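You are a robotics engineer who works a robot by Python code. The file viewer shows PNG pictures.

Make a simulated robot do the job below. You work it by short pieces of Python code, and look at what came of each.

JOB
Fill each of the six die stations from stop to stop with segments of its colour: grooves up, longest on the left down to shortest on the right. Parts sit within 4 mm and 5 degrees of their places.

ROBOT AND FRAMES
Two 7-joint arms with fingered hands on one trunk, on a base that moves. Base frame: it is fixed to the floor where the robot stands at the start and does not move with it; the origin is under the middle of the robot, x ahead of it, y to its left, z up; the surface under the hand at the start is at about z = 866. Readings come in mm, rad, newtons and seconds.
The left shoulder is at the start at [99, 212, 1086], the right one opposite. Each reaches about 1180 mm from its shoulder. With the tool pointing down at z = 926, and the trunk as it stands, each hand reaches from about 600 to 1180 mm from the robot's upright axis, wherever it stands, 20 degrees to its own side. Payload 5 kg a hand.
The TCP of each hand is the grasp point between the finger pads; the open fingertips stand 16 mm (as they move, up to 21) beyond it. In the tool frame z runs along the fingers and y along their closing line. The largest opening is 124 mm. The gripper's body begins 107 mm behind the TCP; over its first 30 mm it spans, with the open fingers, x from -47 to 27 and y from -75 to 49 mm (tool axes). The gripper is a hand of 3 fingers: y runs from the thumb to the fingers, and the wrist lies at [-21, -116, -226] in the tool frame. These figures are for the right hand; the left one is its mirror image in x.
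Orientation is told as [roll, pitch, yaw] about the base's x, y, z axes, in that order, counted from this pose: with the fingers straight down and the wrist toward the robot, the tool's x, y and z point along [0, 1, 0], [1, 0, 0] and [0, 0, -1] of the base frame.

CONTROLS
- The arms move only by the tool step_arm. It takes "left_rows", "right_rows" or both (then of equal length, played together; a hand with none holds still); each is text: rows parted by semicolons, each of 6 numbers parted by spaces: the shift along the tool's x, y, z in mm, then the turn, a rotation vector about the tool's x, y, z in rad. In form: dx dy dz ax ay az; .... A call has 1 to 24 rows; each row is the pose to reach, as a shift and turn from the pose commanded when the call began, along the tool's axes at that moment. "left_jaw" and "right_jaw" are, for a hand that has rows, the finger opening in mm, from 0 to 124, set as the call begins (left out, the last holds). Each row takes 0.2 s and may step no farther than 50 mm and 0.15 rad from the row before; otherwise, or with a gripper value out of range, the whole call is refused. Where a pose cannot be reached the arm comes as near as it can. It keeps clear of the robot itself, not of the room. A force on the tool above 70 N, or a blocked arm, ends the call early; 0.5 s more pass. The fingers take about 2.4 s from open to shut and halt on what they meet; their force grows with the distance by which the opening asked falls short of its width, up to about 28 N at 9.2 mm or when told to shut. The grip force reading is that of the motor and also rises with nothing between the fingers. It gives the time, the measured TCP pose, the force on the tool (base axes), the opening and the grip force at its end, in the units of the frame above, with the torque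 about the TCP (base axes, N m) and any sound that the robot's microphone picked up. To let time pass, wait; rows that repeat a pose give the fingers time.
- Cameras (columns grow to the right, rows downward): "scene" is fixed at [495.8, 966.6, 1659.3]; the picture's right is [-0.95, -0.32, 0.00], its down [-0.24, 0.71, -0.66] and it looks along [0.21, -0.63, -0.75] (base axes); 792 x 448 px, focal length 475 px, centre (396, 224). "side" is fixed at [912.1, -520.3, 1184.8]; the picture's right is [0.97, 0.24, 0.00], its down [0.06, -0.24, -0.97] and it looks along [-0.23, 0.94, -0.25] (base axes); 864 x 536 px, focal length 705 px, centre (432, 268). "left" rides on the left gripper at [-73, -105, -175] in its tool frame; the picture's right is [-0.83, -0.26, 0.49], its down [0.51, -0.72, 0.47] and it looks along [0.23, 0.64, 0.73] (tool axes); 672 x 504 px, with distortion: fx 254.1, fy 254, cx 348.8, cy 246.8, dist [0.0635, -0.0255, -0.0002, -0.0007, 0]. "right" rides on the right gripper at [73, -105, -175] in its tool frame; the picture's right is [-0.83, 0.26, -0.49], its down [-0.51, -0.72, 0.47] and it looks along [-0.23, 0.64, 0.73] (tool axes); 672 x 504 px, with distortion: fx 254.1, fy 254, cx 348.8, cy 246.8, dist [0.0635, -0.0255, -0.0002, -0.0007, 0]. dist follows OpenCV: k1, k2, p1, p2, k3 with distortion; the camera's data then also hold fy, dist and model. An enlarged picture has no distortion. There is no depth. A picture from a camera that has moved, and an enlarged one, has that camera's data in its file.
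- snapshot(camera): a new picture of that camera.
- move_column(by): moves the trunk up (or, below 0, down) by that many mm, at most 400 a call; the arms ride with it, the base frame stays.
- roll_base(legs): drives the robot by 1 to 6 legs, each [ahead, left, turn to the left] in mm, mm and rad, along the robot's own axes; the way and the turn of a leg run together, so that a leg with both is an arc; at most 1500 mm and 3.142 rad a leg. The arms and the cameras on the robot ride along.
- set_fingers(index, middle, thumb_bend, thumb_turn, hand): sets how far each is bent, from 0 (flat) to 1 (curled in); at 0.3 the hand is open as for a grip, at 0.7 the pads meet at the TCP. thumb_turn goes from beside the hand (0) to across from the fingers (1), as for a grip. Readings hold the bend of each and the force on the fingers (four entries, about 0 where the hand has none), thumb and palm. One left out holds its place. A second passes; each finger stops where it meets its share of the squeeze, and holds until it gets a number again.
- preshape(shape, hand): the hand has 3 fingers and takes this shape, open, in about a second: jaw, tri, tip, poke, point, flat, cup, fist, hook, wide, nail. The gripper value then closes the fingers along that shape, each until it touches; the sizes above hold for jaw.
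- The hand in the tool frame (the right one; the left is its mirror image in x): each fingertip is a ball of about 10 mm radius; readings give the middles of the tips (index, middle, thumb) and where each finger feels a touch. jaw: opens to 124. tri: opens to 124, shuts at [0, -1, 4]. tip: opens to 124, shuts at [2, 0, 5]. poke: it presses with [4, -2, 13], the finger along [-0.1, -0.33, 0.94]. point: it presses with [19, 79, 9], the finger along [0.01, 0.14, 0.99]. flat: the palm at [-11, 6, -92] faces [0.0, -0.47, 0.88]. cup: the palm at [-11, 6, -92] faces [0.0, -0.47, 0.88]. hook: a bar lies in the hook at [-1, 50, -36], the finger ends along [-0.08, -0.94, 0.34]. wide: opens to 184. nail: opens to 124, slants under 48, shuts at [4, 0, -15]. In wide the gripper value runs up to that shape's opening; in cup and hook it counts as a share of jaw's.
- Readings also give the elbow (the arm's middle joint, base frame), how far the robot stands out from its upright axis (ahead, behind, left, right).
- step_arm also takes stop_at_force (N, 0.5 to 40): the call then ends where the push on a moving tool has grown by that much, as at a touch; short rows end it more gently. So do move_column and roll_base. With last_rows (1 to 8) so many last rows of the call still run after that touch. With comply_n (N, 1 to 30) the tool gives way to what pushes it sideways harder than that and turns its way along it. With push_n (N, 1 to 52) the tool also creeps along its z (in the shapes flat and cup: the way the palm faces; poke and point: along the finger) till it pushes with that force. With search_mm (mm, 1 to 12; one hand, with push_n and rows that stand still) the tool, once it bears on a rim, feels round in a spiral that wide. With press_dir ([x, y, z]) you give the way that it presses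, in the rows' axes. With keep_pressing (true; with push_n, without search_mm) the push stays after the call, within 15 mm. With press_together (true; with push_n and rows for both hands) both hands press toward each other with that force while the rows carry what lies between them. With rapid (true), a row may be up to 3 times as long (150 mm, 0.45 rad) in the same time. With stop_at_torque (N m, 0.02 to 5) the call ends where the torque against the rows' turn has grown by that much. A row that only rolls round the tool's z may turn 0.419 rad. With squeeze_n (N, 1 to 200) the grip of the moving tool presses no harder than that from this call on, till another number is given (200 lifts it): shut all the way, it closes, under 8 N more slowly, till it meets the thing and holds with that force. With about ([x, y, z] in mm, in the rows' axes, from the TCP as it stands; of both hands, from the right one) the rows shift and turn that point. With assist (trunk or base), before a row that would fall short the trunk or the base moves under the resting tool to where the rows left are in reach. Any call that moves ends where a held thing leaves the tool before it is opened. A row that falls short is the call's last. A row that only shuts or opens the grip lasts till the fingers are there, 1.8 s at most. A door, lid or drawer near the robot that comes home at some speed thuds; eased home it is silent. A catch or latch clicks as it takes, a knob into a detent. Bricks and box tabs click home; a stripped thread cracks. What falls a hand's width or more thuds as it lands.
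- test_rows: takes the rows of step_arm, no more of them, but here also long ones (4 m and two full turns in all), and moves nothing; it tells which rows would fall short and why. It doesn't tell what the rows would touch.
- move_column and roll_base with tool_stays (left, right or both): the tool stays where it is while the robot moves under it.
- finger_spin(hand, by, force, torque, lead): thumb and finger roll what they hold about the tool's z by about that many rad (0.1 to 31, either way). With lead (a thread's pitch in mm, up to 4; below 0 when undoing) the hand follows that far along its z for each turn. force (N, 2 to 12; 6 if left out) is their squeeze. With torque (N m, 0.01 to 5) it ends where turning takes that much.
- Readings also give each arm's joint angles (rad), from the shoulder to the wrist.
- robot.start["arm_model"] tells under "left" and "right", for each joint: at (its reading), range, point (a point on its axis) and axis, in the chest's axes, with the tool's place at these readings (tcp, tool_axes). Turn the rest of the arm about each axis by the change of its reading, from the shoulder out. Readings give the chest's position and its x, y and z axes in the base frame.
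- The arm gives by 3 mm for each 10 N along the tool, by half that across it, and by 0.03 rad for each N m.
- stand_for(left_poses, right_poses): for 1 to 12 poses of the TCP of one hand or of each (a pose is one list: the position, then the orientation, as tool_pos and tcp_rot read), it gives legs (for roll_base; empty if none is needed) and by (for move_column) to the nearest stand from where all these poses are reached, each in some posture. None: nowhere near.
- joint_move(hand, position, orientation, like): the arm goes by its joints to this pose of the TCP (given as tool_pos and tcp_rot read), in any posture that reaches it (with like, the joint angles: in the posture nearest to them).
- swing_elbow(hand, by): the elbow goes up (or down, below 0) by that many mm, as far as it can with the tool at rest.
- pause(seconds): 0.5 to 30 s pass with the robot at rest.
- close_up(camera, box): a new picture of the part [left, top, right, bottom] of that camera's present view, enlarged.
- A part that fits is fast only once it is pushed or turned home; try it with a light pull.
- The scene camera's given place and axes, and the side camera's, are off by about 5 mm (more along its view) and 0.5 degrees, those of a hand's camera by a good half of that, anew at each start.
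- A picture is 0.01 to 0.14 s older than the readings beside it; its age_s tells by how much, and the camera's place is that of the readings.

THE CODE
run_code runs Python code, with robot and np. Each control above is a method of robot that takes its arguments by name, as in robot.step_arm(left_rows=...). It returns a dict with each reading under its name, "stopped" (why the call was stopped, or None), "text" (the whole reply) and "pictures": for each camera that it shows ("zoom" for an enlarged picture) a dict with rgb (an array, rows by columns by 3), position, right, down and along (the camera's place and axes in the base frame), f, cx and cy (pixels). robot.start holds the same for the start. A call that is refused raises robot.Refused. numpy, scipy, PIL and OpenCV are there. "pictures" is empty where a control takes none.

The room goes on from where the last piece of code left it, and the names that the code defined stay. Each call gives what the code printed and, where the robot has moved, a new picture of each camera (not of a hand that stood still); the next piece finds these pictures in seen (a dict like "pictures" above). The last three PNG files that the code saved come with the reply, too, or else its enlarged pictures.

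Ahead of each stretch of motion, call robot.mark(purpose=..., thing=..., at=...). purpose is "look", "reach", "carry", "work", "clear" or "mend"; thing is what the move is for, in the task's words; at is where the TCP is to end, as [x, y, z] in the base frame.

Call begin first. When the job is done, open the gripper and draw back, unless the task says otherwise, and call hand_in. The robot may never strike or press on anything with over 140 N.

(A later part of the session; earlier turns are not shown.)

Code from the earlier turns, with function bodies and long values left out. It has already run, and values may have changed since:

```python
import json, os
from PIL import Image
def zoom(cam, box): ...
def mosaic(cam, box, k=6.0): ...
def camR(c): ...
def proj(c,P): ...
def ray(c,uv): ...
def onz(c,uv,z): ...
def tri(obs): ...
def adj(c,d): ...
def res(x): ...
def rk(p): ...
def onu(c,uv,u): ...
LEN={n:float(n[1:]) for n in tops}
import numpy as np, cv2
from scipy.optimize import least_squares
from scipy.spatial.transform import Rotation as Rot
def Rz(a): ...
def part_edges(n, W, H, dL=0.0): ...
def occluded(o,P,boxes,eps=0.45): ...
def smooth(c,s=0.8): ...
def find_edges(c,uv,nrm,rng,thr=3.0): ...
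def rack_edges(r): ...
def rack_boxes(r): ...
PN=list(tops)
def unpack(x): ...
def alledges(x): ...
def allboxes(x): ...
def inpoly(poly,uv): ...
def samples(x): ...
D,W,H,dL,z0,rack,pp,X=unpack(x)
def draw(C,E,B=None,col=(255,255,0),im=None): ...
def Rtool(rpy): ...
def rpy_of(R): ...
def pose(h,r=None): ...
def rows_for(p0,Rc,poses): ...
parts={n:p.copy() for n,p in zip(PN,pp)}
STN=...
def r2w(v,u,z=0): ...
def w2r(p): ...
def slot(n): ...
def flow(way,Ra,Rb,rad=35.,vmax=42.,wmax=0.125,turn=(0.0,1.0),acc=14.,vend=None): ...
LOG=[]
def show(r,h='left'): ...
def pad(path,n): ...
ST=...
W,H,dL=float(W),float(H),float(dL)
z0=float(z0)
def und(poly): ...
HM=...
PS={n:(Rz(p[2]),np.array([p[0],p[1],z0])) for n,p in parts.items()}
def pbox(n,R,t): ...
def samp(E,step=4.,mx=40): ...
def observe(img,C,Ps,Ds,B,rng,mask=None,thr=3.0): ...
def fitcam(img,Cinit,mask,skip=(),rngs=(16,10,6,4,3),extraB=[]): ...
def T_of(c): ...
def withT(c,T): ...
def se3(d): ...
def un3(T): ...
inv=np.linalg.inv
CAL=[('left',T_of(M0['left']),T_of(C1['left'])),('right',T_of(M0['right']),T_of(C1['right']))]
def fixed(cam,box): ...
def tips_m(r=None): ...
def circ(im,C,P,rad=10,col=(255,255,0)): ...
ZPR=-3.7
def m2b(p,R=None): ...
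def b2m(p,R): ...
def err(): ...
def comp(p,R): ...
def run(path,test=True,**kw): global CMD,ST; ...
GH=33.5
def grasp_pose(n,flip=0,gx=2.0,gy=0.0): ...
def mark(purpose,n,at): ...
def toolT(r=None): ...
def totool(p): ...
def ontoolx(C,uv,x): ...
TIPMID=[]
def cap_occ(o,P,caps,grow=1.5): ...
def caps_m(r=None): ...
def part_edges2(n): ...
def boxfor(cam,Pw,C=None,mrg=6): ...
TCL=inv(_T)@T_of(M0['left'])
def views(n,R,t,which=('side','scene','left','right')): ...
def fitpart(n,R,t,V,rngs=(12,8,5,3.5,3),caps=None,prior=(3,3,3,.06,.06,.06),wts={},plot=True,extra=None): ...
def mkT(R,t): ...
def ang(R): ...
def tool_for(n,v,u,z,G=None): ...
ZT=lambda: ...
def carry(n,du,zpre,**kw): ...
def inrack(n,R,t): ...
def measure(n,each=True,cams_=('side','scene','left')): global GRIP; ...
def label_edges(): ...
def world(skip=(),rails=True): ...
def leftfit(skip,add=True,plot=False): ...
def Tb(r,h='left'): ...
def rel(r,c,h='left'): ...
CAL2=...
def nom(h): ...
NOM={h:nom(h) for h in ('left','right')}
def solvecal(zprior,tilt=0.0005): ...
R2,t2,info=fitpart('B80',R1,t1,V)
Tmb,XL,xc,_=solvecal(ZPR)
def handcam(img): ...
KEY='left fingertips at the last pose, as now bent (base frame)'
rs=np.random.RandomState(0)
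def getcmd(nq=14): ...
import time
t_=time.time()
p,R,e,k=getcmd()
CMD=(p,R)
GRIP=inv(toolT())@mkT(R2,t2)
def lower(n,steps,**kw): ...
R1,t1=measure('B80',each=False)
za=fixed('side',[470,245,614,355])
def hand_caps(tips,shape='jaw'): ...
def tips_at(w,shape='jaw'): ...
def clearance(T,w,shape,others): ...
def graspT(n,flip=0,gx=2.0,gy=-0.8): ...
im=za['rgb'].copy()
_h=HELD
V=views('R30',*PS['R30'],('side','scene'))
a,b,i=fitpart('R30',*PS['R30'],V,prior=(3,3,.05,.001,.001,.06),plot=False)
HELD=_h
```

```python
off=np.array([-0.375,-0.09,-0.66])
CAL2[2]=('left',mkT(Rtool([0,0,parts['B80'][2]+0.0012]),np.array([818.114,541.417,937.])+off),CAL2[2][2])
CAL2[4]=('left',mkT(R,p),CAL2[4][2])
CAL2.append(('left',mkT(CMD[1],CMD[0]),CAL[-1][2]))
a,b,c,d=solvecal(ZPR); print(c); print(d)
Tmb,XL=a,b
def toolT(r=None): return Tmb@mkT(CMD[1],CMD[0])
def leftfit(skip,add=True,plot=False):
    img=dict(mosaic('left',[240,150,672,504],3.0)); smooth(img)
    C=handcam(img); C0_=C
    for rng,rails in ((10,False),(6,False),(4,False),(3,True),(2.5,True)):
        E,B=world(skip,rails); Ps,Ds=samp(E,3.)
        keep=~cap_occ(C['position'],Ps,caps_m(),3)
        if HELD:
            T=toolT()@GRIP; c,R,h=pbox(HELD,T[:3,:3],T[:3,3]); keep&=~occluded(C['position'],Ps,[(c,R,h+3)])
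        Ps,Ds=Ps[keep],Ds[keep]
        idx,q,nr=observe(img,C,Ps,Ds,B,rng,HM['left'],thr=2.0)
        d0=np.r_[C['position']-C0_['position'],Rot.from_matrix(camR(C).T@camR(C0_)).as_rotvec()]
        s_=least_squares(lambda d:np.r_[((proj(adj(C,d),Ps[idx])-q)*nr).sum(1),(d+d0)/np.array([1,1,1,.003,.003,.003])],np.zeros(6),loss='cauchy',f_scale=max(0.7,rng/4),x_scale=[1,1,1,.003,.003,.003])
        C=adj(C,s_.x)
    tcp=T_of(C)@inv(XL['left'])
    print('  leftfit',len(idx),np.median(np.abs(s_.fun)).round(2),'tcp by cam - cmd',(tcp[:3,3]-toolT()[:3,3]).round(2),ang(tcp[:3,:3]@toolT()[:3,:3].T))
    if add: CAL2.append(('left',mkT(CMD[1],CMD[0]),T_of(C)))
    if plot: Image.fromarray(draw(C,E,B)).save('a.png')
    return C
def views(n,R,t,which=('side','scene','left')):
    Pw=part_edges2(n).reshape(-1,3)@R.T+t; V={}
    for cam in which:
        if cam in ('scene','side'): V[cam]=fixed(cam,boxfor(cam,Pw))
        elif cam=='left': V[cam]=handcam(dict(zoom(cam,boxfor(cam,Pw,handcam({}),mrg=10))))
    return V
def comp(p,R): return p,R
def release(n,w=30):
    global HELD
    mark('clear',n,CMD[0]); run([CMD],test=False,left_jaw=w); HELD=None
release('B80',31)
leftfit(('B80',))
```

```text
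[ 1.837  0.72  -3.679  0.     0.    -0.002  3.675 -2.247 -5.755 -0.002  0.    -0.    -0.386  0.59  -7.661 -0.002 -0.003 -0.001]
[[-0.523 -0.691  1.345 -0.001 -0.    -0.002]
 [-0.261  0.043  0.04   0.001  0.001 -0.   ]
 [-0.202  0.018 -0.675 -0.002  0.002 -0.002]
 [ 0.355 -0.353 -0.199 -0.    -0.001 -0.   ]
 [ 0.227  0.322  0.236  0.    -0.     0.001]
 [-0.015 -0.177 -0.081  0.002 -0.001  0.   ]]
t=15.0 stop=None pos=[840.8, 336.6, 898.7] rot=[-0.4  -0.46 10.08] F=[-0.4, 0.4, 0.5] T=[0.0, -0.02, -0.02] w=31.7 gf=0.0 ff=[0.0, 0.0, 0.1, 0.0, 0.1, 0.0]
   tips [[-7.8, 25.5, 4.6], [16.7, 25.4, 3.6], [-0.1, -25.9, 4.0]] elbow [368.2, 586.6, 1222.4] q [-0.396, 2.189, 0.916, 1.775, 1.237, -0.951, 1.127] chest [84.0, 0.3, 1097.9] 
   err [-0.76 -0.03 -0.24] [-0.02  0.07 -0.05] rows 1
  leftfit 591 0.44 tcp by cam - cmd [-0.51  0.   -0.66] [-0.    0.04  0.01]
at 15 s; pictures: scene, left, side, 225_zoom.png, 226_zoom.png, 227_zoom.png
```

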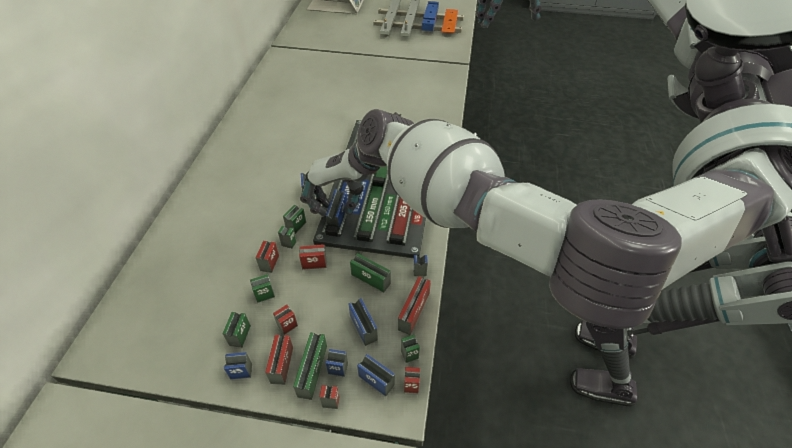

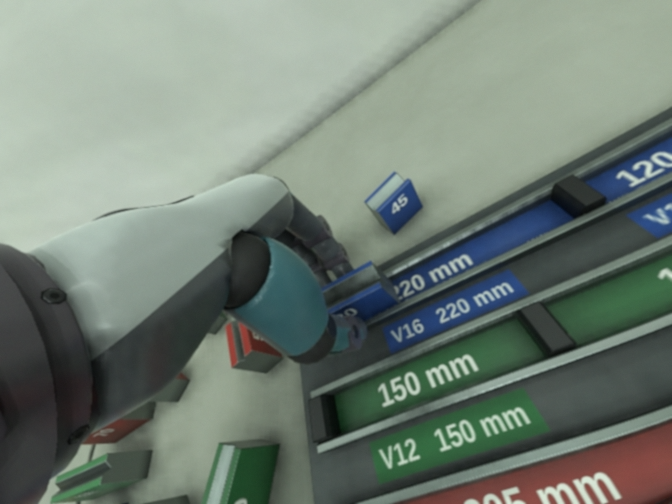

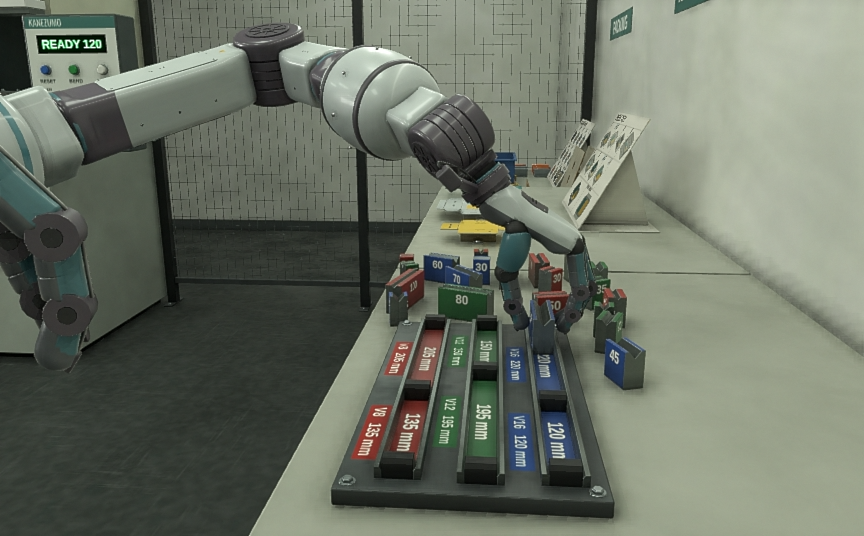

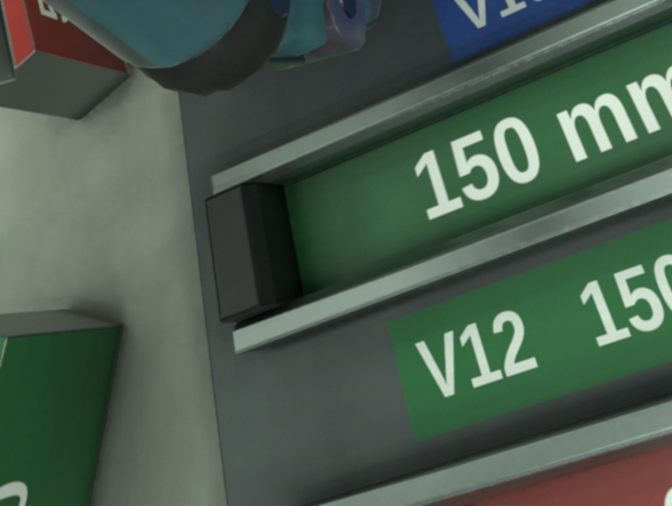

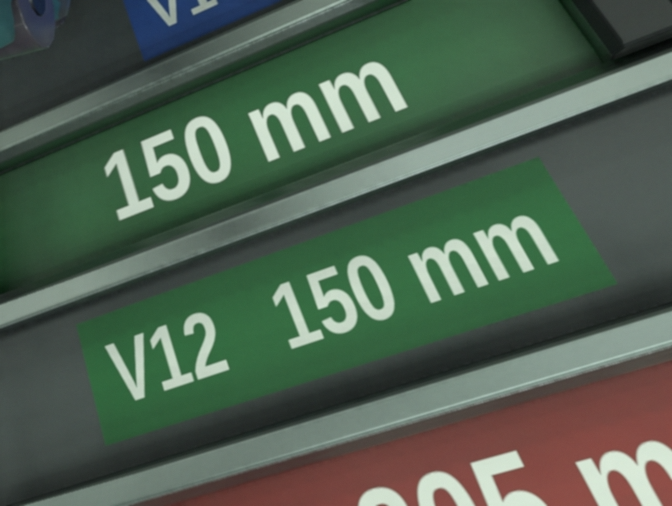

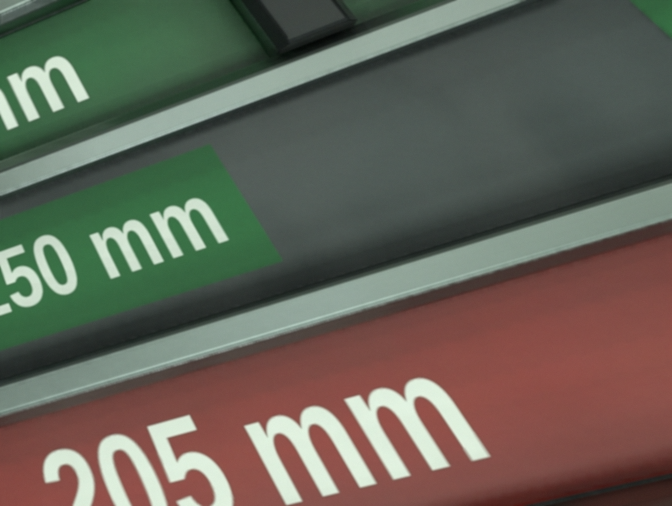

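```python
GH=36.5
def settle(n,cams_=('side','scene','left'),caps=None):
    """measure a standing part"""
    R,t=PS[n]; yaw=np.arctan2(R[1,0],R[0,0]); zf=rack['zp'] if n in PLACED else z0
    R,t=Rz(yaw),np.array([t[0],t[1],zf]); V=views(n,R,t,cams_)
    if 'left' in V: V['left']=withT(V['left'],T_of(leftfit((n,))))
    a,b,i=fitpart(n,R,t,V,rngs=(8,5,3.5,3),prior=(3,3,.5,.01,.01,.06),caps=caps); PS[n]=(a,b)
    print('  standing',n,*(inrack(n,a,b) if n in PLACED else ((b-t).round(2),ang(R.T@a))),i)
PLACED=['B80']
def pathclear(path,w,shape,others,dens=3):
    best={}; prev=CMD
    for p,R in path:
        for t in np.arange(1,dens+1)/dens:
            Ri=prev[1]@Rot.from_rotvec(t*Rot.from_matrix(prev[1].T@R).as_rotvec()).as_matrix()
            T=Tmb@mkT(Ri,prev[0]*(1-t)+p*t)
            near=[m for m in others if np.linalg.norm(PS[m][1][:2]-T[:2,3])<140]
            for k,v in clearance(T,w,shape,near).items(): best[k]=min(best.get(k,99),v)
        prev=(p,R)
    return {k:round(v,1) for k,v in best.items() if v<6}
def reach(n,flip=0,w=33,gx=1.0,gy=-0.5,gh=None,minclr=1.0,dry=False):
    global GRIP
    sh=ST['left_shape']; T=graspT(n,flip,gx,gy)
    if gh: T[2,3]+=gh-GH
    p,R=m2b(T[:3,3],T[:3,:3]); a=CMD[0]; top=max(a[2]+58,p[2]+70)
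    path=flow([a,[a[0],a[1],top],[p[0],p[1],top],p],CMD[1],R,rad=[(top-a[2]-27,55),(60,top-p[2]-36)],turn=(32,-42),vmax=42,acc=12)
    c=pathclear(path,w,sh,[m for m in PS if m!=n and m!=PLACED[-1]]); print('  reach',n,'yaw',np.degrees(rpy_of(R))[2].round(1),'rows',len(path),'clear',c)
    if dry: print(robot.test_rows(left_rows=rows_for(CMD[0],CMD[1],path))['text']); return
    if c and min(c.values())<minclr: raise RuntimeError('too tight')
    mark('reach',n,p); kw={}
    if abs(w-JAW[0])>=3: kw['left_jaw']=w; JAW[0]=w
    run(path,**kw)
    GRIP=inv(toolT())@mkT(*PS[n])
    if np.linalg.norm(ST['left_ft_force'])>3.5 or max(ST['left_finger forces'])>1.0: raise RuntimeError('touch on the way in')
JAW=[31]
def grip(n,w=7):
    global HELD
    run([CMD],test=False,left_jaw=w); JAW[0]=w; HELD=n; print('   touch',ST.get('left_touch'))
    if not 15<ST['left_grip_width']<25: raise RuntimeError('odd grip')
def release(n,w=31):
    global HELD
    mark('clear',n,CMD[0]); T=toolT()@GRIP; run([CMD],test=False,left_jaw=w); JAW[0]=w; HELD=None; PS[n]=(T[:3,:3],T[:3,3]); PLACED.append(n)
def inhand(n):
    """the part against the hand, by the hand's own camera, with the fixed ones"""
    global GRIP
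    T=toolT()@GRIP; V=views(n,T[:3,:3],T[:3,3]); V['left']=withT(V['left'],T_of(leftfit((n,))))
    a,b,i=fitpart(n,T[:3,:3],T[:3,3],V); G=inv(toolT())@mkT(a,b); d=inv(GRIP)@G; GRIP=G
    print('  in hand, change',d[:3,3].round(2),ang(d[:3,:3]),i)
def carry(n,du,zpre,**kw):
    v,u=slot(n); p,R=tool_for(n,v,u+du,zpre)
    a=CMD[0]; top=max(ZT()+GH+86,p[2]+18)
    way=[a,[a[0],a[1],top],[p[0],p[1],top],p]
    path=flow(way,CMD[1],R,rad=[(top-a[2]-42,45),(50,top-p[2]-5)],turn=(50,-20),vmax=36,acc=10)
    mark('carry',n,p); run(path,**kw)
settle('B80')
reach('R100',w=31); grip('R100'); inhand('R100'); carry('R100',-1.0,25); R1,t1=measure('R100',each=False)
```

```text
leftfit 592 0.44 tcp by cam - cmd [-0.51  0.   -0.67] [-0.    0.05  0.01]
  standing B80 [-0.08 -0.03  0.1 ] [-0.14 -0.18 -0.1 ] {'side': (157, 0.52), 'scene': (150, 0.29), 'left': (102, 0.23)}
  reach R100 yaw -5.2 rows 13 clear {}
t=17.9 stop=None pos=[611.4, 503.7, 886.3] rot=[ 0.17 -0.17 -5.21] F=[0.1, 0.8, 0.9] T=[-0.01, 0.05, -0.05] w=31.3 gf=0.2 ff=[0.0, 0.0, 0.1, 0.0, 0.0, 0.1]
   tips [[-7.8, 25.5, 4.6], [16.7, 25.4, 3.6], [-0.1, -25.9, 4.0]] elbow [90.8, 691.0, 1043.2] q [-0.115, 1.433, 0.873, 2.117, 1.311, -1.124, 0.389] chest [82.4, -0.5, 1099.0] 
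   err [-0.54  1.3  -0.43] [ 0.16 -0.18  0.01] rows 13
t=19.0 stop=None pos=[612.0, 503.5, 887.6] rot=[ 0.17 -0.17 -5.21] F=[-0.1, -1.1, -0.2] T=[-0.04, -0.04, 0.02] w=20.9 gf=28.1 ff=[16.5, 8.4, 0.1, 0.0, 25.7, 0.0]
   tips [[-7.9, 18.8, 4.8], [15.0, 19.5, 3.8], [-0.5, -20.6, 2.8]] elbow [87.5, 688.5, 1044.9] q [-0.115, 1.431, 0.871, 2.119, 1.309, -1.122, 0.389] chest [82.2, -0.5, 1099.0] 
   err [0.06 1.1  0.87] [ 0.16 -0.18  0.01] rows 1
   touch [[-7.6, 13.2, 5.1], [14.6, 13.0, 3.2], [0.2, -12.3, 3.1]]
  leftfit 256 0.23 tcp by cam - cmd [-0.38  0.6  -0.58] [ 0.16 -0.03  0.22]
  in hand, change [ 0.13 -0.08  0.19] [-0.01 -0.09  0.06] {'side': (140, 0.29), 'scene': (142, 0.22), 'left': (121, 0.23)}
t=22.1 stop=None pos=[705.8, 303.9, 926.9] rot=[0.   0.23 9.05] F=[0.6, -0.3, -7.6] T=[-0.01, 0.02, 0.05] w=19.5 gf=28.2 ff=[16.7, 8.0, 0.0, 0.0, 24.6, 0.1]
   tips [[-7.9, 18.8, 4.8], [16.2, 20.5, 4.5], [-0.5, -20.6, 2.8]] elbow [291.6, 632.2, 1218.2] q [-0.243, 2.023, 0.913, 2.147, 1.187, -1.143, 1.255] chest [84.0, -0.9, 1095.6] 
   err [ 1.11  0.99 -0.22] [-0.02  0.15  0.08] rows 13
  leftfit 734 0.33 tcp by cam - cmd [ 0.61  0.45 -0.54] [0.11 0.14 0.2 ]
  predicted [ 0. -1. 25.] [-0.  0.  0.]
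  measured  [ 0.66 -0.83 24.71] [-0.15  0.49  0.33] {'side': (195, 0.4), 'scene': (185, 0.48), 'left': (118, 0.42)}
at 22 s; pictures: scene, left, side
```

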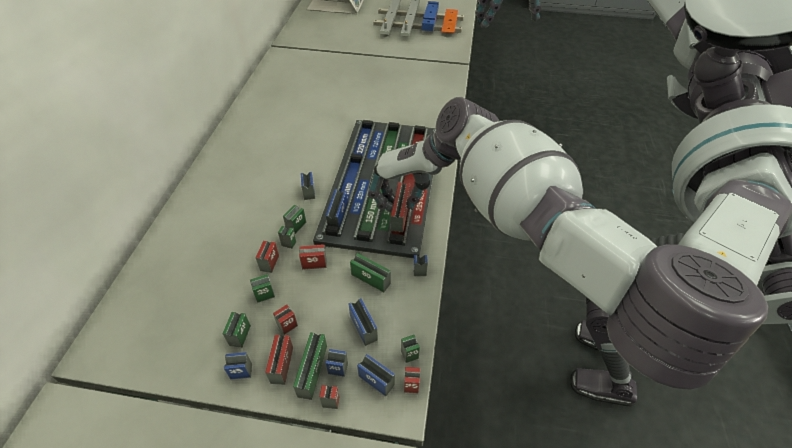

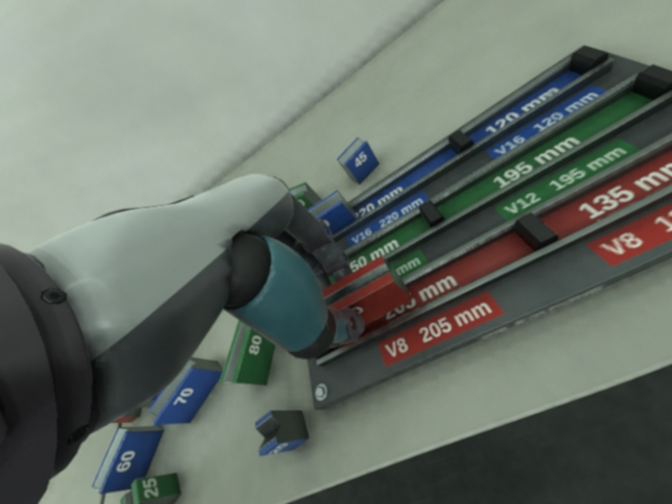

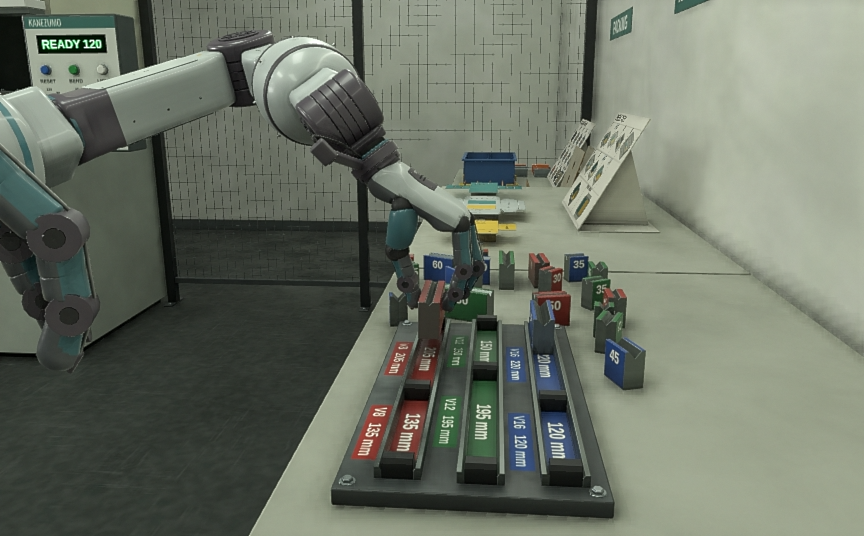

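```python
def left_face(n):
    """u of the face on the left of n's place, against the nominal one"""
    for k,(c,j,l) in STN.items():
        if n in l and l.index(n)>0:
            m=l[l.index(n)-1]; return float(inrack(m,*PS[m])[0][1])
    return 0.0
def put(n,gap=0.8,push=0.3,zend=-0.4):
    d=min(left_face(n),0.3); dd=max(d,0)*0+push
    T=toolT()@GRIP; z=w2r(T[:3,3])[2]
    zs=[z-2,z-6.5,z-11.5]+[v for v in (9,5) if v<z-13.5]
    st=[(0,d-gap,q) for q in zs]+[(0,d-gap*0.6,2.5),(0,d-0.1,1),(0,d*0.5+push*0.7,0.2),(0,d*0.5+push,zend)]
    lower(n,st,stop_at_force=15)
    R1,t1=measure(n,each=False); q,a=inrack(n,R1,t1)
    if ST['stopped'] or q[2]>1.2 or abs(q[0])>0.9 or q[1]<d-0.7 or np.abs(a).max()>2.5: raise RuntimeError('not seated')
def carry(n,du=None,zpre=25,**kw):
    v,u=slot(n); first=any(l[0]==n for c,j,l in STN.values())
    if du is None: du=-1.0 if first else -3.0
    p,R=tool_for(n,v,u+du,zpre)
    a=CMD[0]; hb=tool_for(n,v,u+du,0)[0][2]; top=hb+76
    way=[a,[a[0],a[1],top],[p[0],p[1],top],p]
    path=flow(way,CMD[1],R,rad=[(top-a[2]-46,40),(45,24)],turn=(52,-45),vmax=36,acc=9)
    mark('carry',n,p); run(path,**kw)
def fetch(n,**kw):
    reach(n,**kw); grip(n); inhand(n); carry(n); measure(n,each=False)
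def finish(n,w=31,**kw):
    put(n,**kw); release(n,w); settle(n)
finish('R100')
fetch('R50',flip=0,w=31)
```

```text
t=24.2 stop=None pos=[704.8, 304.2, 902.9] rot=[ 0.17 -0.34  8.59] F=[0.5, 1.3, -6.6] T=[0.0, -0.05, 0.03] w=19.5 gf=28.1 ff=[17.3, 8.5, 0.0, 0.0, 24.6, 0.0]
   tips [[-7.9, 18.8, 4.8], [16.2, 20.5, 4.5], [-0.5, -20.6, 2.8]] elbow [295.6, 633.4, 1205.0] q [-0.29, 2.009, 0.913, 2.164, 1.122, -1.124, 1.279] chest [83.9, -0.9, 1095.5] 
   err [1.24 0.42 0.9 ] [ 0.01  0.07 -0.05] rows 9
   part by reading [ 0.   0.3 -0.4] [ 0.  0. -0.]
  leftfit 619 0.32 tcp by cam - cmd [0.21 0.02 0.37] [0.04 0.12 0.01]
  predicted [ 0.   0.3 -0.4] [ 0.  0. -0.]
  measured  [-0.08 -0.05  0.68] [ 0.15 -0.58 -0.09] {'side': (185, 0.65), 'scene': (187, 0.52), 'left': (100, 0.6)}
t=25.7 stop=None pos=[703.4, 304.1, 901.7] rot=[ 0.17 -0.29  8.59] F=[0.0, -0.1, 0.6] T=[0.0, 0.01, -0.02] w=32.8 gf=0.0 ff=[0.0, 0.0, 0.0, 0.1, 0.1, 0.0]
   tips [[-8.3, 26.2, 5.0], [16.1, 24.8, 5.1], [-0.5, -26.9, 3.7]] elbow [295.6, 633.4, 1205.0] q [-0.291, 2.009, 0.911, 2.164, 1.122, -1.124, 1.279] chest [82.0, -0.2, 1097.3] 
   err [-0.16  0.32 -0.3 ] [ 0.    0.12 -0.05] rows 1
  leftfit 622 0.33 tcp by cam - cmd [-0.81  0.46 -0.69] [0.06 0.17 0.03]
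  standing R100 [ 0.18 -0.07  0.72] [ 0.07 -0.97 -0.07] {'side': (163, 0.66), 'scene': (200, 0.49), 'left': (107, 0.43)}
  reach R50 yaw -65.9 rows 16 clear {}
t=29.4 stop=None pos=[840.9, 460.5, 886.6] rot=[ -0.23  -0.11 -65.95] F=[0.6, 0.9, -0.9] T=[0.0, 0.0, -0.02] w=32.3 gf=0.0 ff=[0.0, 0.0, 0.1, 0.1, 0.0, 0.0]
   tips [[-8.9, 24.8, 5.5], [16.1, 24.8, 5.1], [-0.5, -26.9, 3.7]] elbow [375.4, 599.9, 1147.3] q [-0.663, 2.128, 1.173, 1.187, 2.36, -1.171, -1.166] chest [82.2, -0.2, 1097.2] 
   err [-0.45 -0.54 -0.15] [-0.19  0.17 -0.04] rows 16
t=30.6 stop=None pos=[840.9, 460.5, 886.5] rot=[ -0.11  -0.11 -65.95] F=[0.4, 1.1, 0.2] T=[-0.01, 0.02, -0.02] w=19.3 gf=27.8 ff=[15.5, 10.4, 0.0, 0.0, 25.5, 0.0]
   tips [[-8.2, 19.4, 4.2], [16.3, 18.7, 5.2], [0.0, -20.6, 3.6]] elbow [375.4, 599.9, 1147.3] q [-0.665, 2.128, 1.173, 1.187, 2.36, -1.169, -1.168] chest [82.1, -0.2, 1097.2] 
   err [-0.45 -0.54 -0.25] [-0.15  0.06 -0.04] rows 1
   touch [[-9.0, 11.8, 4.6], [16.3, 12.7, 5.0], [-0.3, -14.0, 2.7]]
  leftfit 522 0.38 tcp by cam - cmd [ 0.08  0.05 -0.52] [-0.21  0.2   0.06]
  in hand, change [-0.18  0.1   0.1 ] [-0.02 -0.    0.49] {'side': (59, 0.33), 'scene': (47, 0.6), 'left': (109, 0.27)}
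t=34.8 stop=None pos=[718.8, 227.5, 927.1] rot=[-0.11  0.23  8.19] F=[-0.1, 0.9, -4.7] T=[0.02, -0.01, 0.01] w=18.8 gf=28.0 ff=[15.3, 9.9, 0.0, 0.1, 25.1, 0.0]
   tips [[-9.2, 18.0, 4.8], [16.3, 18.7, 5.2], [-0.5, -22.2, 2.9]] elbow [348.5, 577.8, 1273.4] q [-0.236, 2.217, 0.869, 2.138, 1.196, -1.094, 1.428] chest [84.0, 1.2, 1100.4] 
   err [ 1.74  0.78 -0.12] [-0.16  0.21 -0.36] rows 18
  leftfit 642 0.38 tcp by cam - cmd [ 0.24  0.83 -1.06] [-0.1   0.18 -0.25]
  predicted [ 0. -3. 25.] [ 0.  0. -0.]
  measured  [-0.21 -2.19 24.43] [ 0.56  0.26 -0.28] {'side': (169, 0.47), 'scene': (158, 0.4), 'left': (109, 0.3)}
at 35 s; pictures: scene, left, side
```

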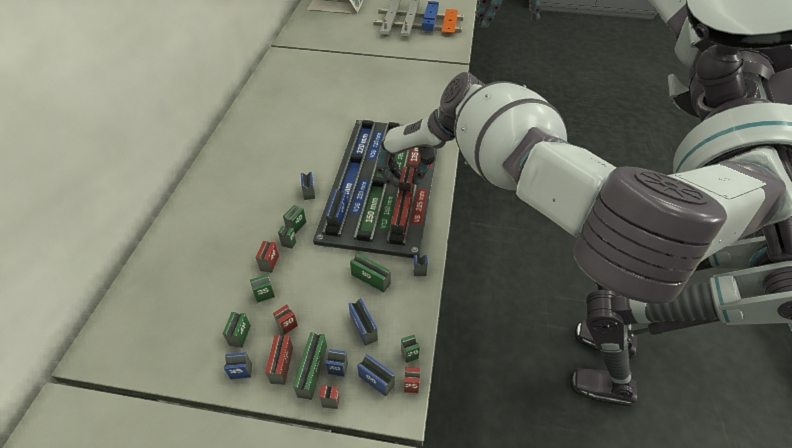

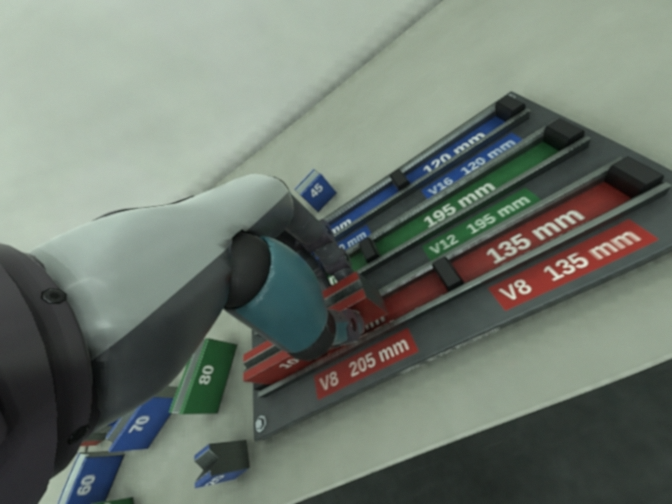

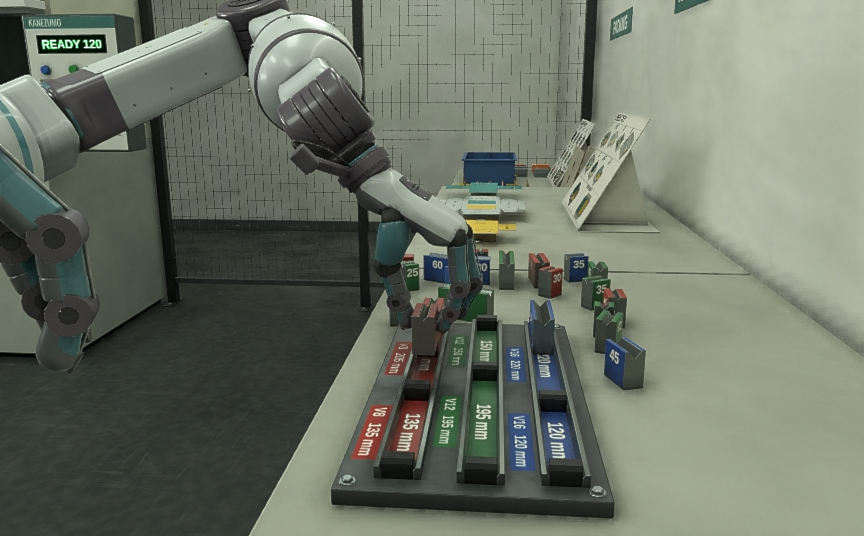

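```python
n='R100'; V=views(n,*PS[n]); CL=leftfit(('R50',n),add=False); V['left']=withT(V['left'],T_of(CL))
T=toolT()@GRIP; PS['R50']=(T[:3,:3],T[:3,3])
a,b,i=fitpart(n,Rz(rack['th']),r2w(*slot(n),0),V,rngs=(6,4,3)); print(*inrack(n,a,b),i)
for ks in (['side','scene'],['left'],['left','scene'],['left','side']):
    a_,b_,i=fitpart(n,a,b,{k:V[k] for k in ks},rngs=(3,),plot=False); print(*inrack(n,a_,b_),i)
ims=[]
for k in ('side','scene'):
    C=V[k]; E,B=world((n,'R50')); E=np.concatenate([E,part_edges(n,W,H,dL)@Rz(rack['th']).T+r2w(*slot(n),0)])
    ims.append(cv2.resize(draw(C,E,B+[pbox(n,a,b),pbox('R50',*PS['R50'])]),None,fx=700/C['rgb'].shape[0],fy=700/C['rgb'].shape[0])[:,250:950])
Image.fromarray(np.concatenate(ims,1)).save('a.png'); os.remove('fit.png')
```

```text
leftfit 641 0.38 tcp by cam - cmd [ 0.23  0.83 -1.06] [-0.1   0.19 -0.24]
[-0.4   0.1   1.09] [-0.4  -0.07 -0.01] {'side': (84, 0.29), 'scene': (200, 0.72), 'left': (28, 0.94)}
[-0.13 -0.7   1.87] [-1.33 -0.52 -0.09] {'side': (84, 0.49), 'scene': (200, 0.67)}
[-0.87 -0.21  0.58] [-0.21  0.65  0.03] {'left': (28, 0.29)}
[-0.06  0.46  1.32] [-0.22 -0.48  0.06] {'left': (28, 1.13), 'scene': (200, 0.61)}
[-0.56 -0.02  0.74] [0.04 0.19 0.12] {'left': (28, 0.38), 'side': (84, 0.24)}
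at 35 s; pictures: a.png
```

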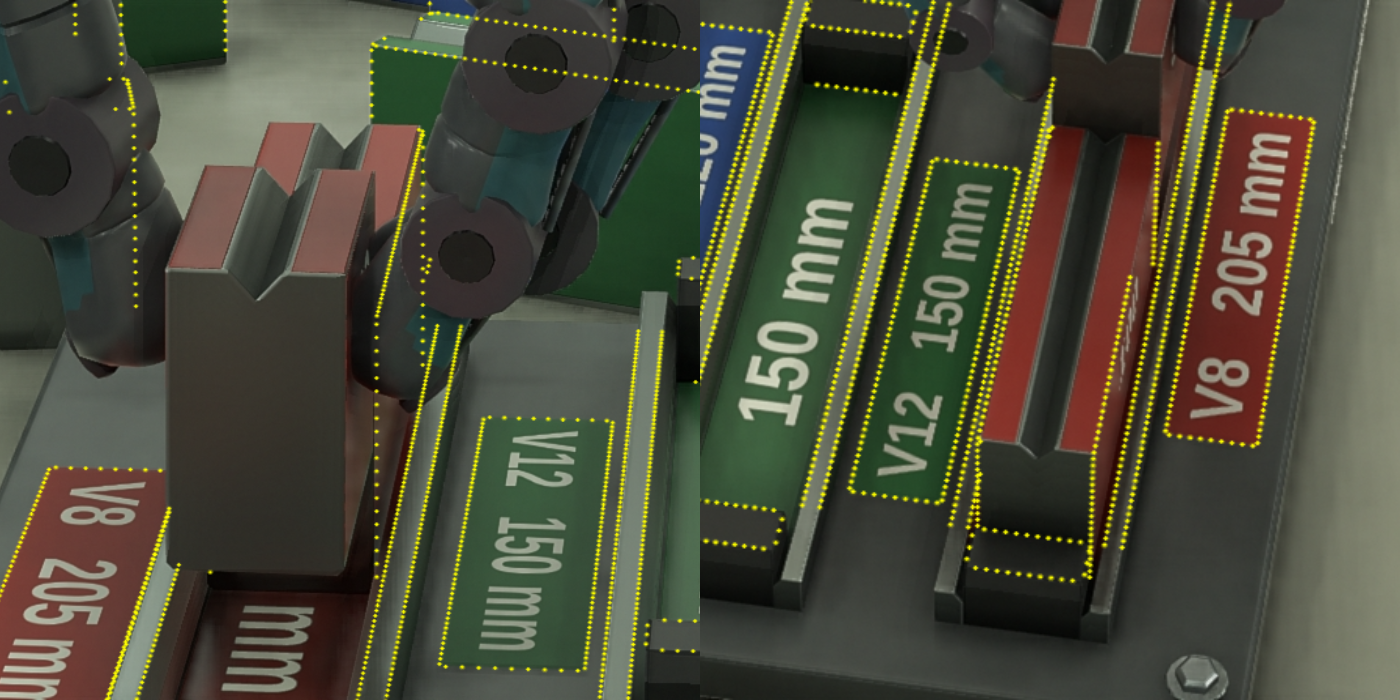

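```python
dH=45.9-H; H=45.9; z0-=dH; GH=37.0; BOT=2.0
for k,(R_,t_) in PS.items(): PS[k]=(R_,t_-R_@[0,0,dH])
GRIP=GRIP@se3([0,0,-dH,0,0,0])
PS['R100']=(Rz(rack['th']),r2w(*slot('R100'),0)+Rz(rack['th'])@[-0.3,0,0])
VERB=False
def run(path,test=True,**kw):
    global ST,CMD
    rows=rows_for(CMD[0],CMD[1],path)
    if test:
        t=robot.test_rows(left_rows=rows)
        if 'every row is in reach' not in t['text']: raise RuntimeError(t['text'])
    ST=robot.step_arm(left_rows=rows,**kw); CMD=(np.array(path[-1][0]),path[-1][1])
    if ST['stopped']: print('STOPPED',ST['stopped']); CMD=getcmd()[:2]
    LOG.append((CMD,{k:v for k,v in ST.items() if k!='pictures'})); e,Re=err(); r=ST
    print(f"t={r['time_s']} rows={len(path)} e={e.round(1)} F={r['left_ft_force']} w={r['left_grip_width']} ff={[r['left_finger forces'][i] for i in (0,1,4)]} elbow z={r['left_elbow'][2]}")
    extra=[l for l in ST['text'].split('\n') if not any(l.startswith(k) for k in ('time_s','left','right','trunk','robot x','stands','chest'))]
    if extra: print('   ',extra)
def lower(n,steps,**kw):
    v,u=slot(n); path=[tool_for(n,v+dv,u+du,z) for dv,du,z in steps]
    mark('carry',n,path[-1][0]); run(path,test=False,**kw)
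def measure(n,each=False,cams_=('side','scene','left')):
    global GRIP
    T=toolT()@GRIP; V=views(n,T[:3,:3],T[:3,3],cams_)
    if 'left' in V: V['left']=withT(V['left'],T_of(leftfit((n,))))
    R1,t1,info=fitpart(n,T[:3,:3],T[:3,3],V); print('  measured',n,*inrack(n,R1,t1),info)
    GRIP=inv(toolT())@mkT(R1,t1)
    return R1,t1
def settle(n,cams_=('side','scene','left'),caps=None):
    R,t=PS[n]; yaw=np.arctan2(R[1,0],R[0,0]); zf=rack['zp'] if n in PLACED else z0
    R,t=Rz(yaw),np.array([t[0],t[1],zf]); V=views(n,R,t,cams_)
    if 'left' in V: V['left']=withT(V['left'],T_of(leftfit((n,),add=False)))
    a,b,i=fitpart(n,R,t,V,rngs=(8,5,3.5,3),prior=(3,3,.1,.002,.002,.06),caps=caps); PS[n]=(a,b)
    print('  standing',n,*(inrack(n,a,b) if n in PLACED else ((b-t).round(2),ang(R.T@a))),i)
finish('R50')
fetch('G80',flip=0,w=31)
```

```text
t=36.7 rows=9 e=[0.  0.6 1.7] F=[0.9, 0.3, -4.6] w=18.8 ff=[15.9, 10.8, 26.5] elbow z=1261.3
  leftfit 599 0.4 tcp by cam - cmd [0.39 0.51 0.14] [ 0.06 -0.1  -0.06]
  measured R50 [0.13 0.06 0.73] [ 0.12 -0.12  0.29] {'side': (142, 0.67), 'scene': (142, 0.39), 'left': (93, 0.47)}
t=38.1 rows=1 e=[-0.1  0.7  1.5] F=[0.3, 0.0, -0.3] w=31.5 ff=[0.0, 0.0, 0.0] elbow z=1260.5
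  leftfit 596 0.41 tcp by cam - cmd [-0.1   0.36 -0.41] [ 0.06 -0.13 -0.05]
  standing R50 [0.27 0.1  0.08] [ 0.43 -0.9  -0.39] {'side': (151, 0.79), 'scene': (140, 0.51), 'left': (102, 0.66)}
  reach G80 yaw 76.1 rows 15 clear {}
t=41.7 rows=15 e=[-1.   0.5 -0.4] F=[0.0, 0.3, -0.3] w=30.9 ff=[0.1, 0.1, 0.1] elbow z=1250.7
t=42.9 rows=1 e=[-1.2  0.8 -0.8] F=[0.1, 0.4, -0.3] w=19.7 ff=[17.2, 10.2, 26.8] elbow z=1250.7
   touch [[-9.3, 12.1, 5.3], [15.6, 12.0, 5.7], [-0.3, -14.6, 2.9]]
  leftfit 444 0.5 tcp by cam - cmd [-0.24 -0.11 -1.11] [ 0.07  0.1  -0.24]
  in hand, change [ 0.18 -0.05  0.03] [-0.02 -0.16 -0.06] {'side': (131, 0.31), 'scene': (108, 0.35), 'left': (121, 0.3)}
t=46.8 rows=16 e=[ 0.7  0.7 -0.8] F=[0.1, 0.0, -8.2] w=18.8 ff=[16.3, 9.4, 25.5] elbow z=1245.5
  leftfit 903 0.44 tcp by cam - cmd [ 0.09  0.92 -1.03] [-0.16  0.21  0.07]
  measured G80 [-0.35 -1.38 24.52] [-0.76  0.4  -0.35] {'side': (173, 0.45), 'scene': (175, 0.29), 'left': (122, 0.47)}
at 47 s; pictures: scene, left, side
```

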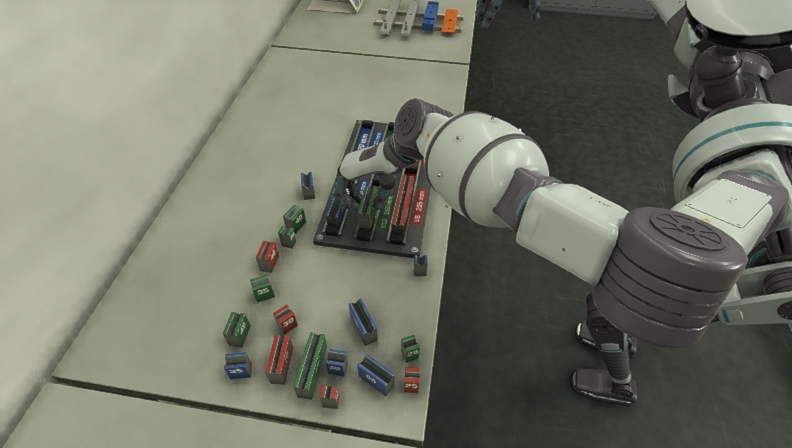

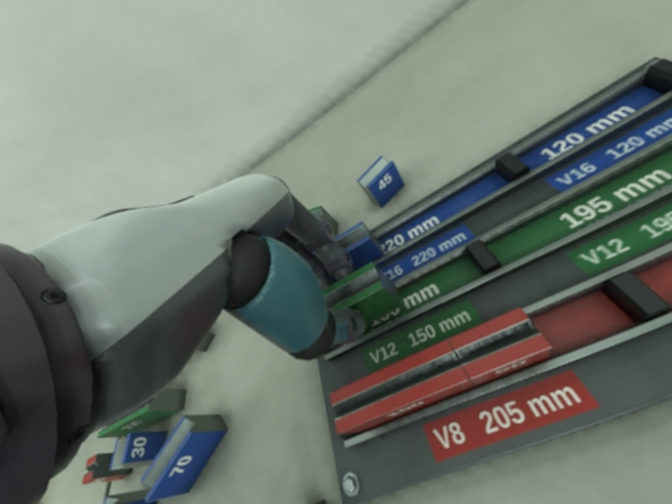

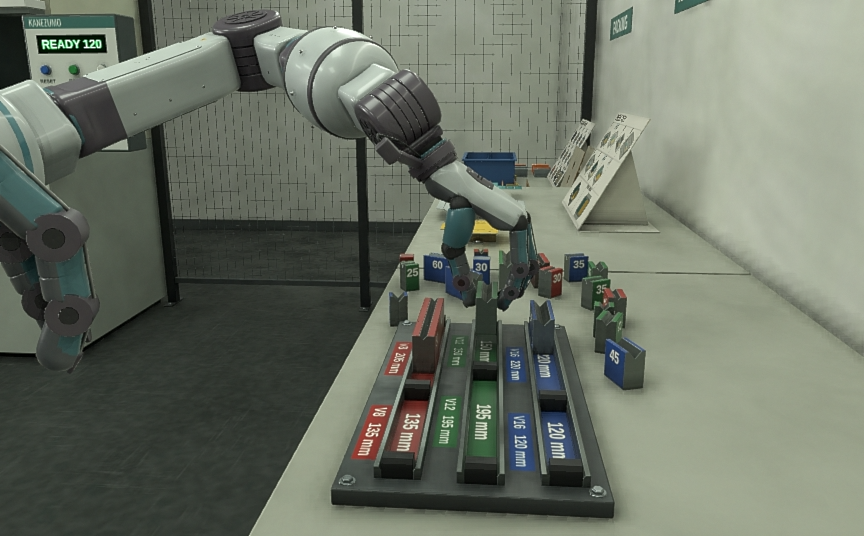

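```python
def put(n,gap=0.8,push=0.3,zend=-0.8):
    d=min(left_face(n),0.0)
    T=toolT()@GRIP; z=w2r(T[:3,3])[2]
    zs=[z-2,z-6.5,z-11.5]+[v for v in (9,5) if v<z-13.5]
    st=[(0,d-gap,q) for q in zs]+[(0,d-gap*0.6,2.5),(0,d-0.1,0.9),(0,d*0.5+push*0.7,-0.1),(0,d*0.5+push,zend)]
    lower(n,st,stop_at_force=15)
    R1,t1=measure(n); q,a=inrack(n,R1,t1)
    if ST['stopped'] or q[2]>1.3 or abs(q[0])>1.0 or q[1]<d-0.7 or np.abs(a).max()>2.5: raise RuntimeError('not seated')
put('G80')
for w in (19,27,31): print(w,clearance(toolT(),w,'jaw',['B80','R100','R50']))
za=fixed('side',[420,255,564,344.3]); zb=fixed('scene',[300,165,432,239.7])
Image.fromarray(np.concatenate([za['rgb'][:448,150:800],zb['rgb'][:448,100:650]],1)).save('a.png'); os.remove('fit.png')
```

```text
t=48.9 rows=9 e=[-0.8  0.5 -0.8] F=[1.1, 0.6, -6.6] w=18.8 ff=[16.4, 10.1, 25.3] elbow z=1239.2
  leftfit 766 0.39 tcp by cam - cmd [-0.08  0.64 -0.13] [-0.11  0.08  0.22]
  measured G80 [0.52 0.18 0.04] [ 0.13 -0.95  0.07] {'side': (202, 0.36), 'scene': (140, 0.38), 'left': (98, 0.47)}
19 {'B80': 3.8756765349082496, 'R100': 15.104790305430964, 'R50': 51.426305752385645}
27 {'B80': 1.571441903633234, 'R100': 11.413586141283282, 'R50': 49.86944930949116}
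31 {'B80': 0.19019163610453305, 'R100': 9.608292054970509, 'R50': 49.174986485403906}
at 49 s; pictures: scene, left, side, a.png
```

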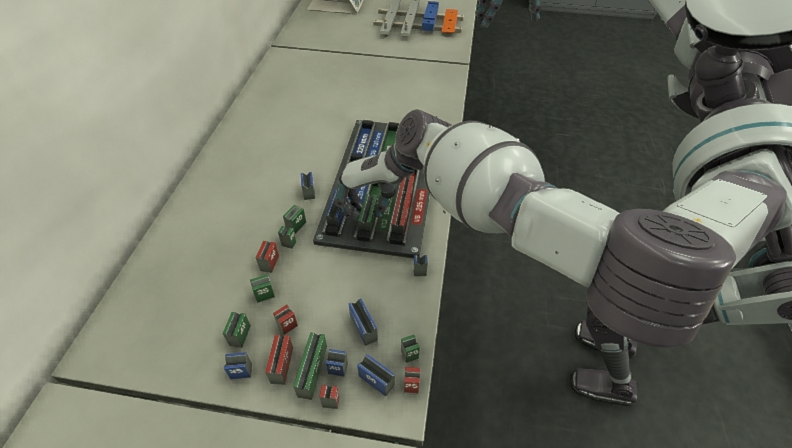

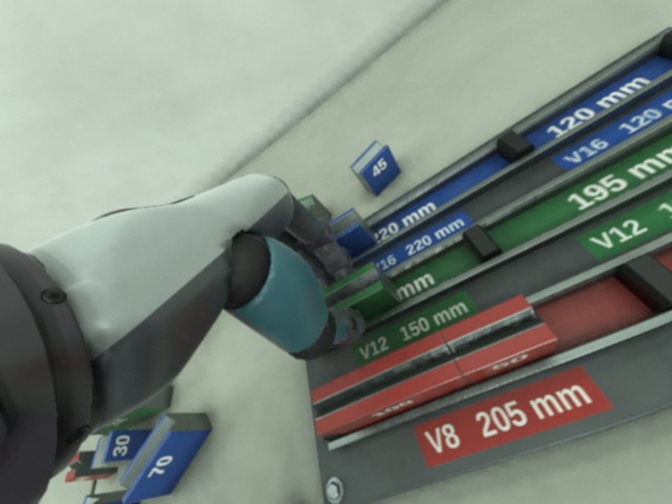

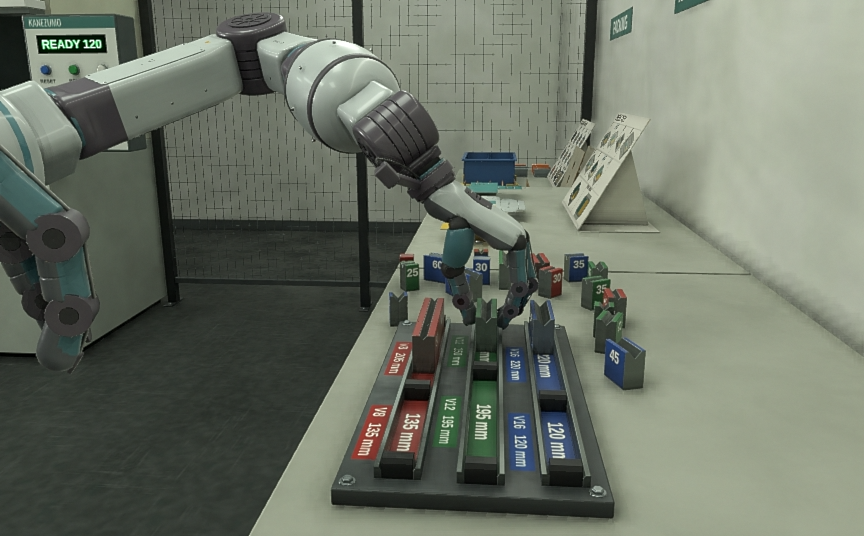

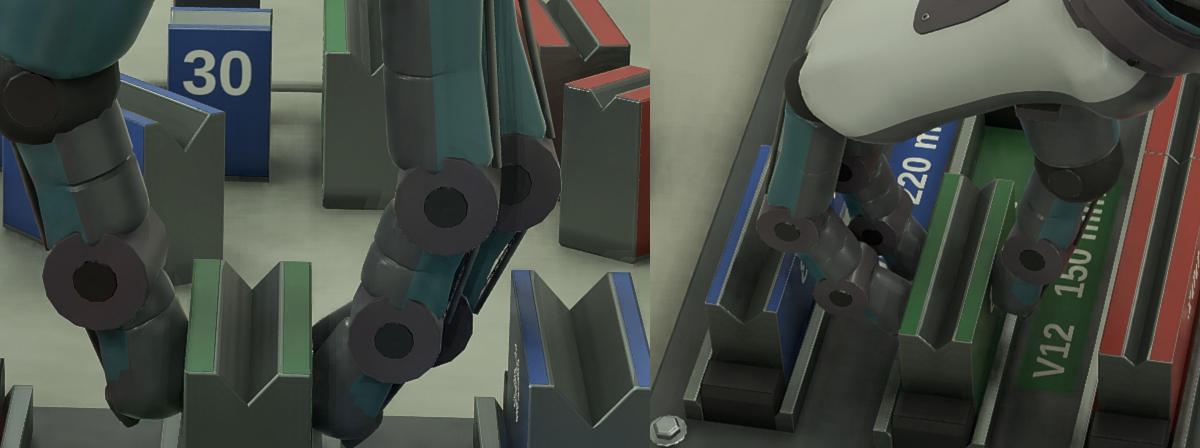

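```python
release('G80',31); settle('G80')
fetch('G45',w=31,minclr=-1)
finish('G45')
fetch('B60',w=31,minclr=-1)
```

```text
t=50.2 rows=1 e=[-1.1  0.1 -0.6] F=[-0.7, -0.1, -0.6] w=32.2 ff=[0.0, 0.0, 0.1] elbow z=1239.2
  leftfit 786 0.4 tcp by cam - cmd [-0.58  0.12  0.18] [-0.07  0.04  0.24]
  standing G80 [0.5  0.12 0.06] [ 0.12 -1.09 -0.01] {'side': (223, 0.29), 'scene': (156, 0.46), 'left': (107, 0.41)}
  reach G45 yaw 10.4 rows 15 clear {'B80': 2.0}
t=53.6 rows=15 e=[0.4 0.1 0.9] F=[-0.7, 0.3, 0.6] w=32.9 ff=[0.0, 0.0, 0.1] elbow z=1177.0
t=54.8 rows=1 e=[0.2 0.4 0.3] F=[-0.6, 0.5, 0.0] w=20.0 ff=[16.1, 9.8, 25.7] elbow z=1178.7
   touch [[-7.5, 12.1, 4.4], [14.5, 12.2, 5.4], [-0.1, -13.8, 2.6]]
  leftfit 328 0.41 tcp by cam - cmd [-0.32  0.41 -0.48] [ 0.04 -0.1  -0.01]
  in hand, change [-0.35  0.12  0.13] [ 0.12 -0.03  0.03] {'side': (70, 0.37), 'scene': (116, 0.28), 'left': (101, 0.13)}
t=59.0 rows=19 e=[-0.1  0.8 -0.5] F=[0.0, -0.8, -4.1] w=19.7 ff=[15.7, 9.5, 25.1] elbow z=1272.5
  leftfit 952 0.45 tcp by cam - cmd [-0.45  0.61 -0.05] [-0.05  0.07  0.11]
  measured G45 [-0.26 -3.   25.27] [-0.39 -0.16  0.78] {'side': (154, 0.53), 'scene': (123, 0.5), 'left': (101, 0.43)}
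t=61.2 rows=9 e=[-2.2  0.1  0.5] F=[-0.4, -0.1, -1.3] w=19.7 ff=[15.6, 9.9, 26.0] elbow z=1264.9
  leftfit 855 0.42 tcp by cam - cmd [-0.7   0.29  0.68] [ 0.06 -0.08  0.16]
  measured G45 [ 0.47  0.45 -0.13] [ 0.59 -0.94 -0.13] {'side': (154, 0.47), 'scene': (92, 0.47), 'left': (87, 0.77)}
t=62.6 rows=1 e=[-0.1 -0.   0.1] F=[0.1, 0.1, -0.3] w=31.0 ff=[0.0, 0.1, 0.0] elbow z=1264.8
  leftfit 850 0.43 tcp by cam - cmd [-0.82  0.26 -0.51] [ 0.05 -0.02  0.16]
  standing G45 [ 0.5   0.36 -0.09] [ 0.45 -0.96 -0.11] {'side': (176, 0.48), 'scene': (106, 0.55), 'left': (96, 0.61)}
  reach B60 yaw 72.0 rows 17 clear {'B80': 0.8}
t=66.4 rows=17 e=[0.3 0.8 0.5] F=[1.0, 0.6, -1.0] w=31.3 ff=[0.0, 0.0, 0.0] elbow z=1116.7
t=67.8 rows=1 e=[0.4 0.9 0.5] F=[0.1, -0.7, 0.5] w=19.5 ff=[15.9, 10.0, 25.9] elbow z=1117.8
   touch [[-8.2, 12.4, 4.4], [14.9, 11.7, 5.0], [0.0, -13.4, 3.1]]
  leftfit 477 0.43 tcp by cam - cmd [-0.9   0.47 -0.15] [ 0.02 -0.23 -0.24]
  in hand, change [0.13 0.15 0.07] [ 0.07  0.37 -0.01] {'side': (113, 0.23), 'scene': (83, 0.27), 'left': (117, 0.21)}
t=72.2 rows=20 e=[ 0.2 -0.3  0.9] F=[-0.7, -0.6, -5.1] w=19.5 ff=[15.5, 9.5, 24.9] elbow z=1274.4
  leftfit 866 0.41 tcp by cam - cmd [ 0.03  0.21 -0.33] [-0.2   0.29  0.11]
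  measured B60 [-0.94 -3.61 25.04] [0.15 1.21 1.32] {'side': (175, 0.53), 'scene': (161, 0.34), 'left': (115, 0.31)}
at 72 s; pictures: scene, left, side
```

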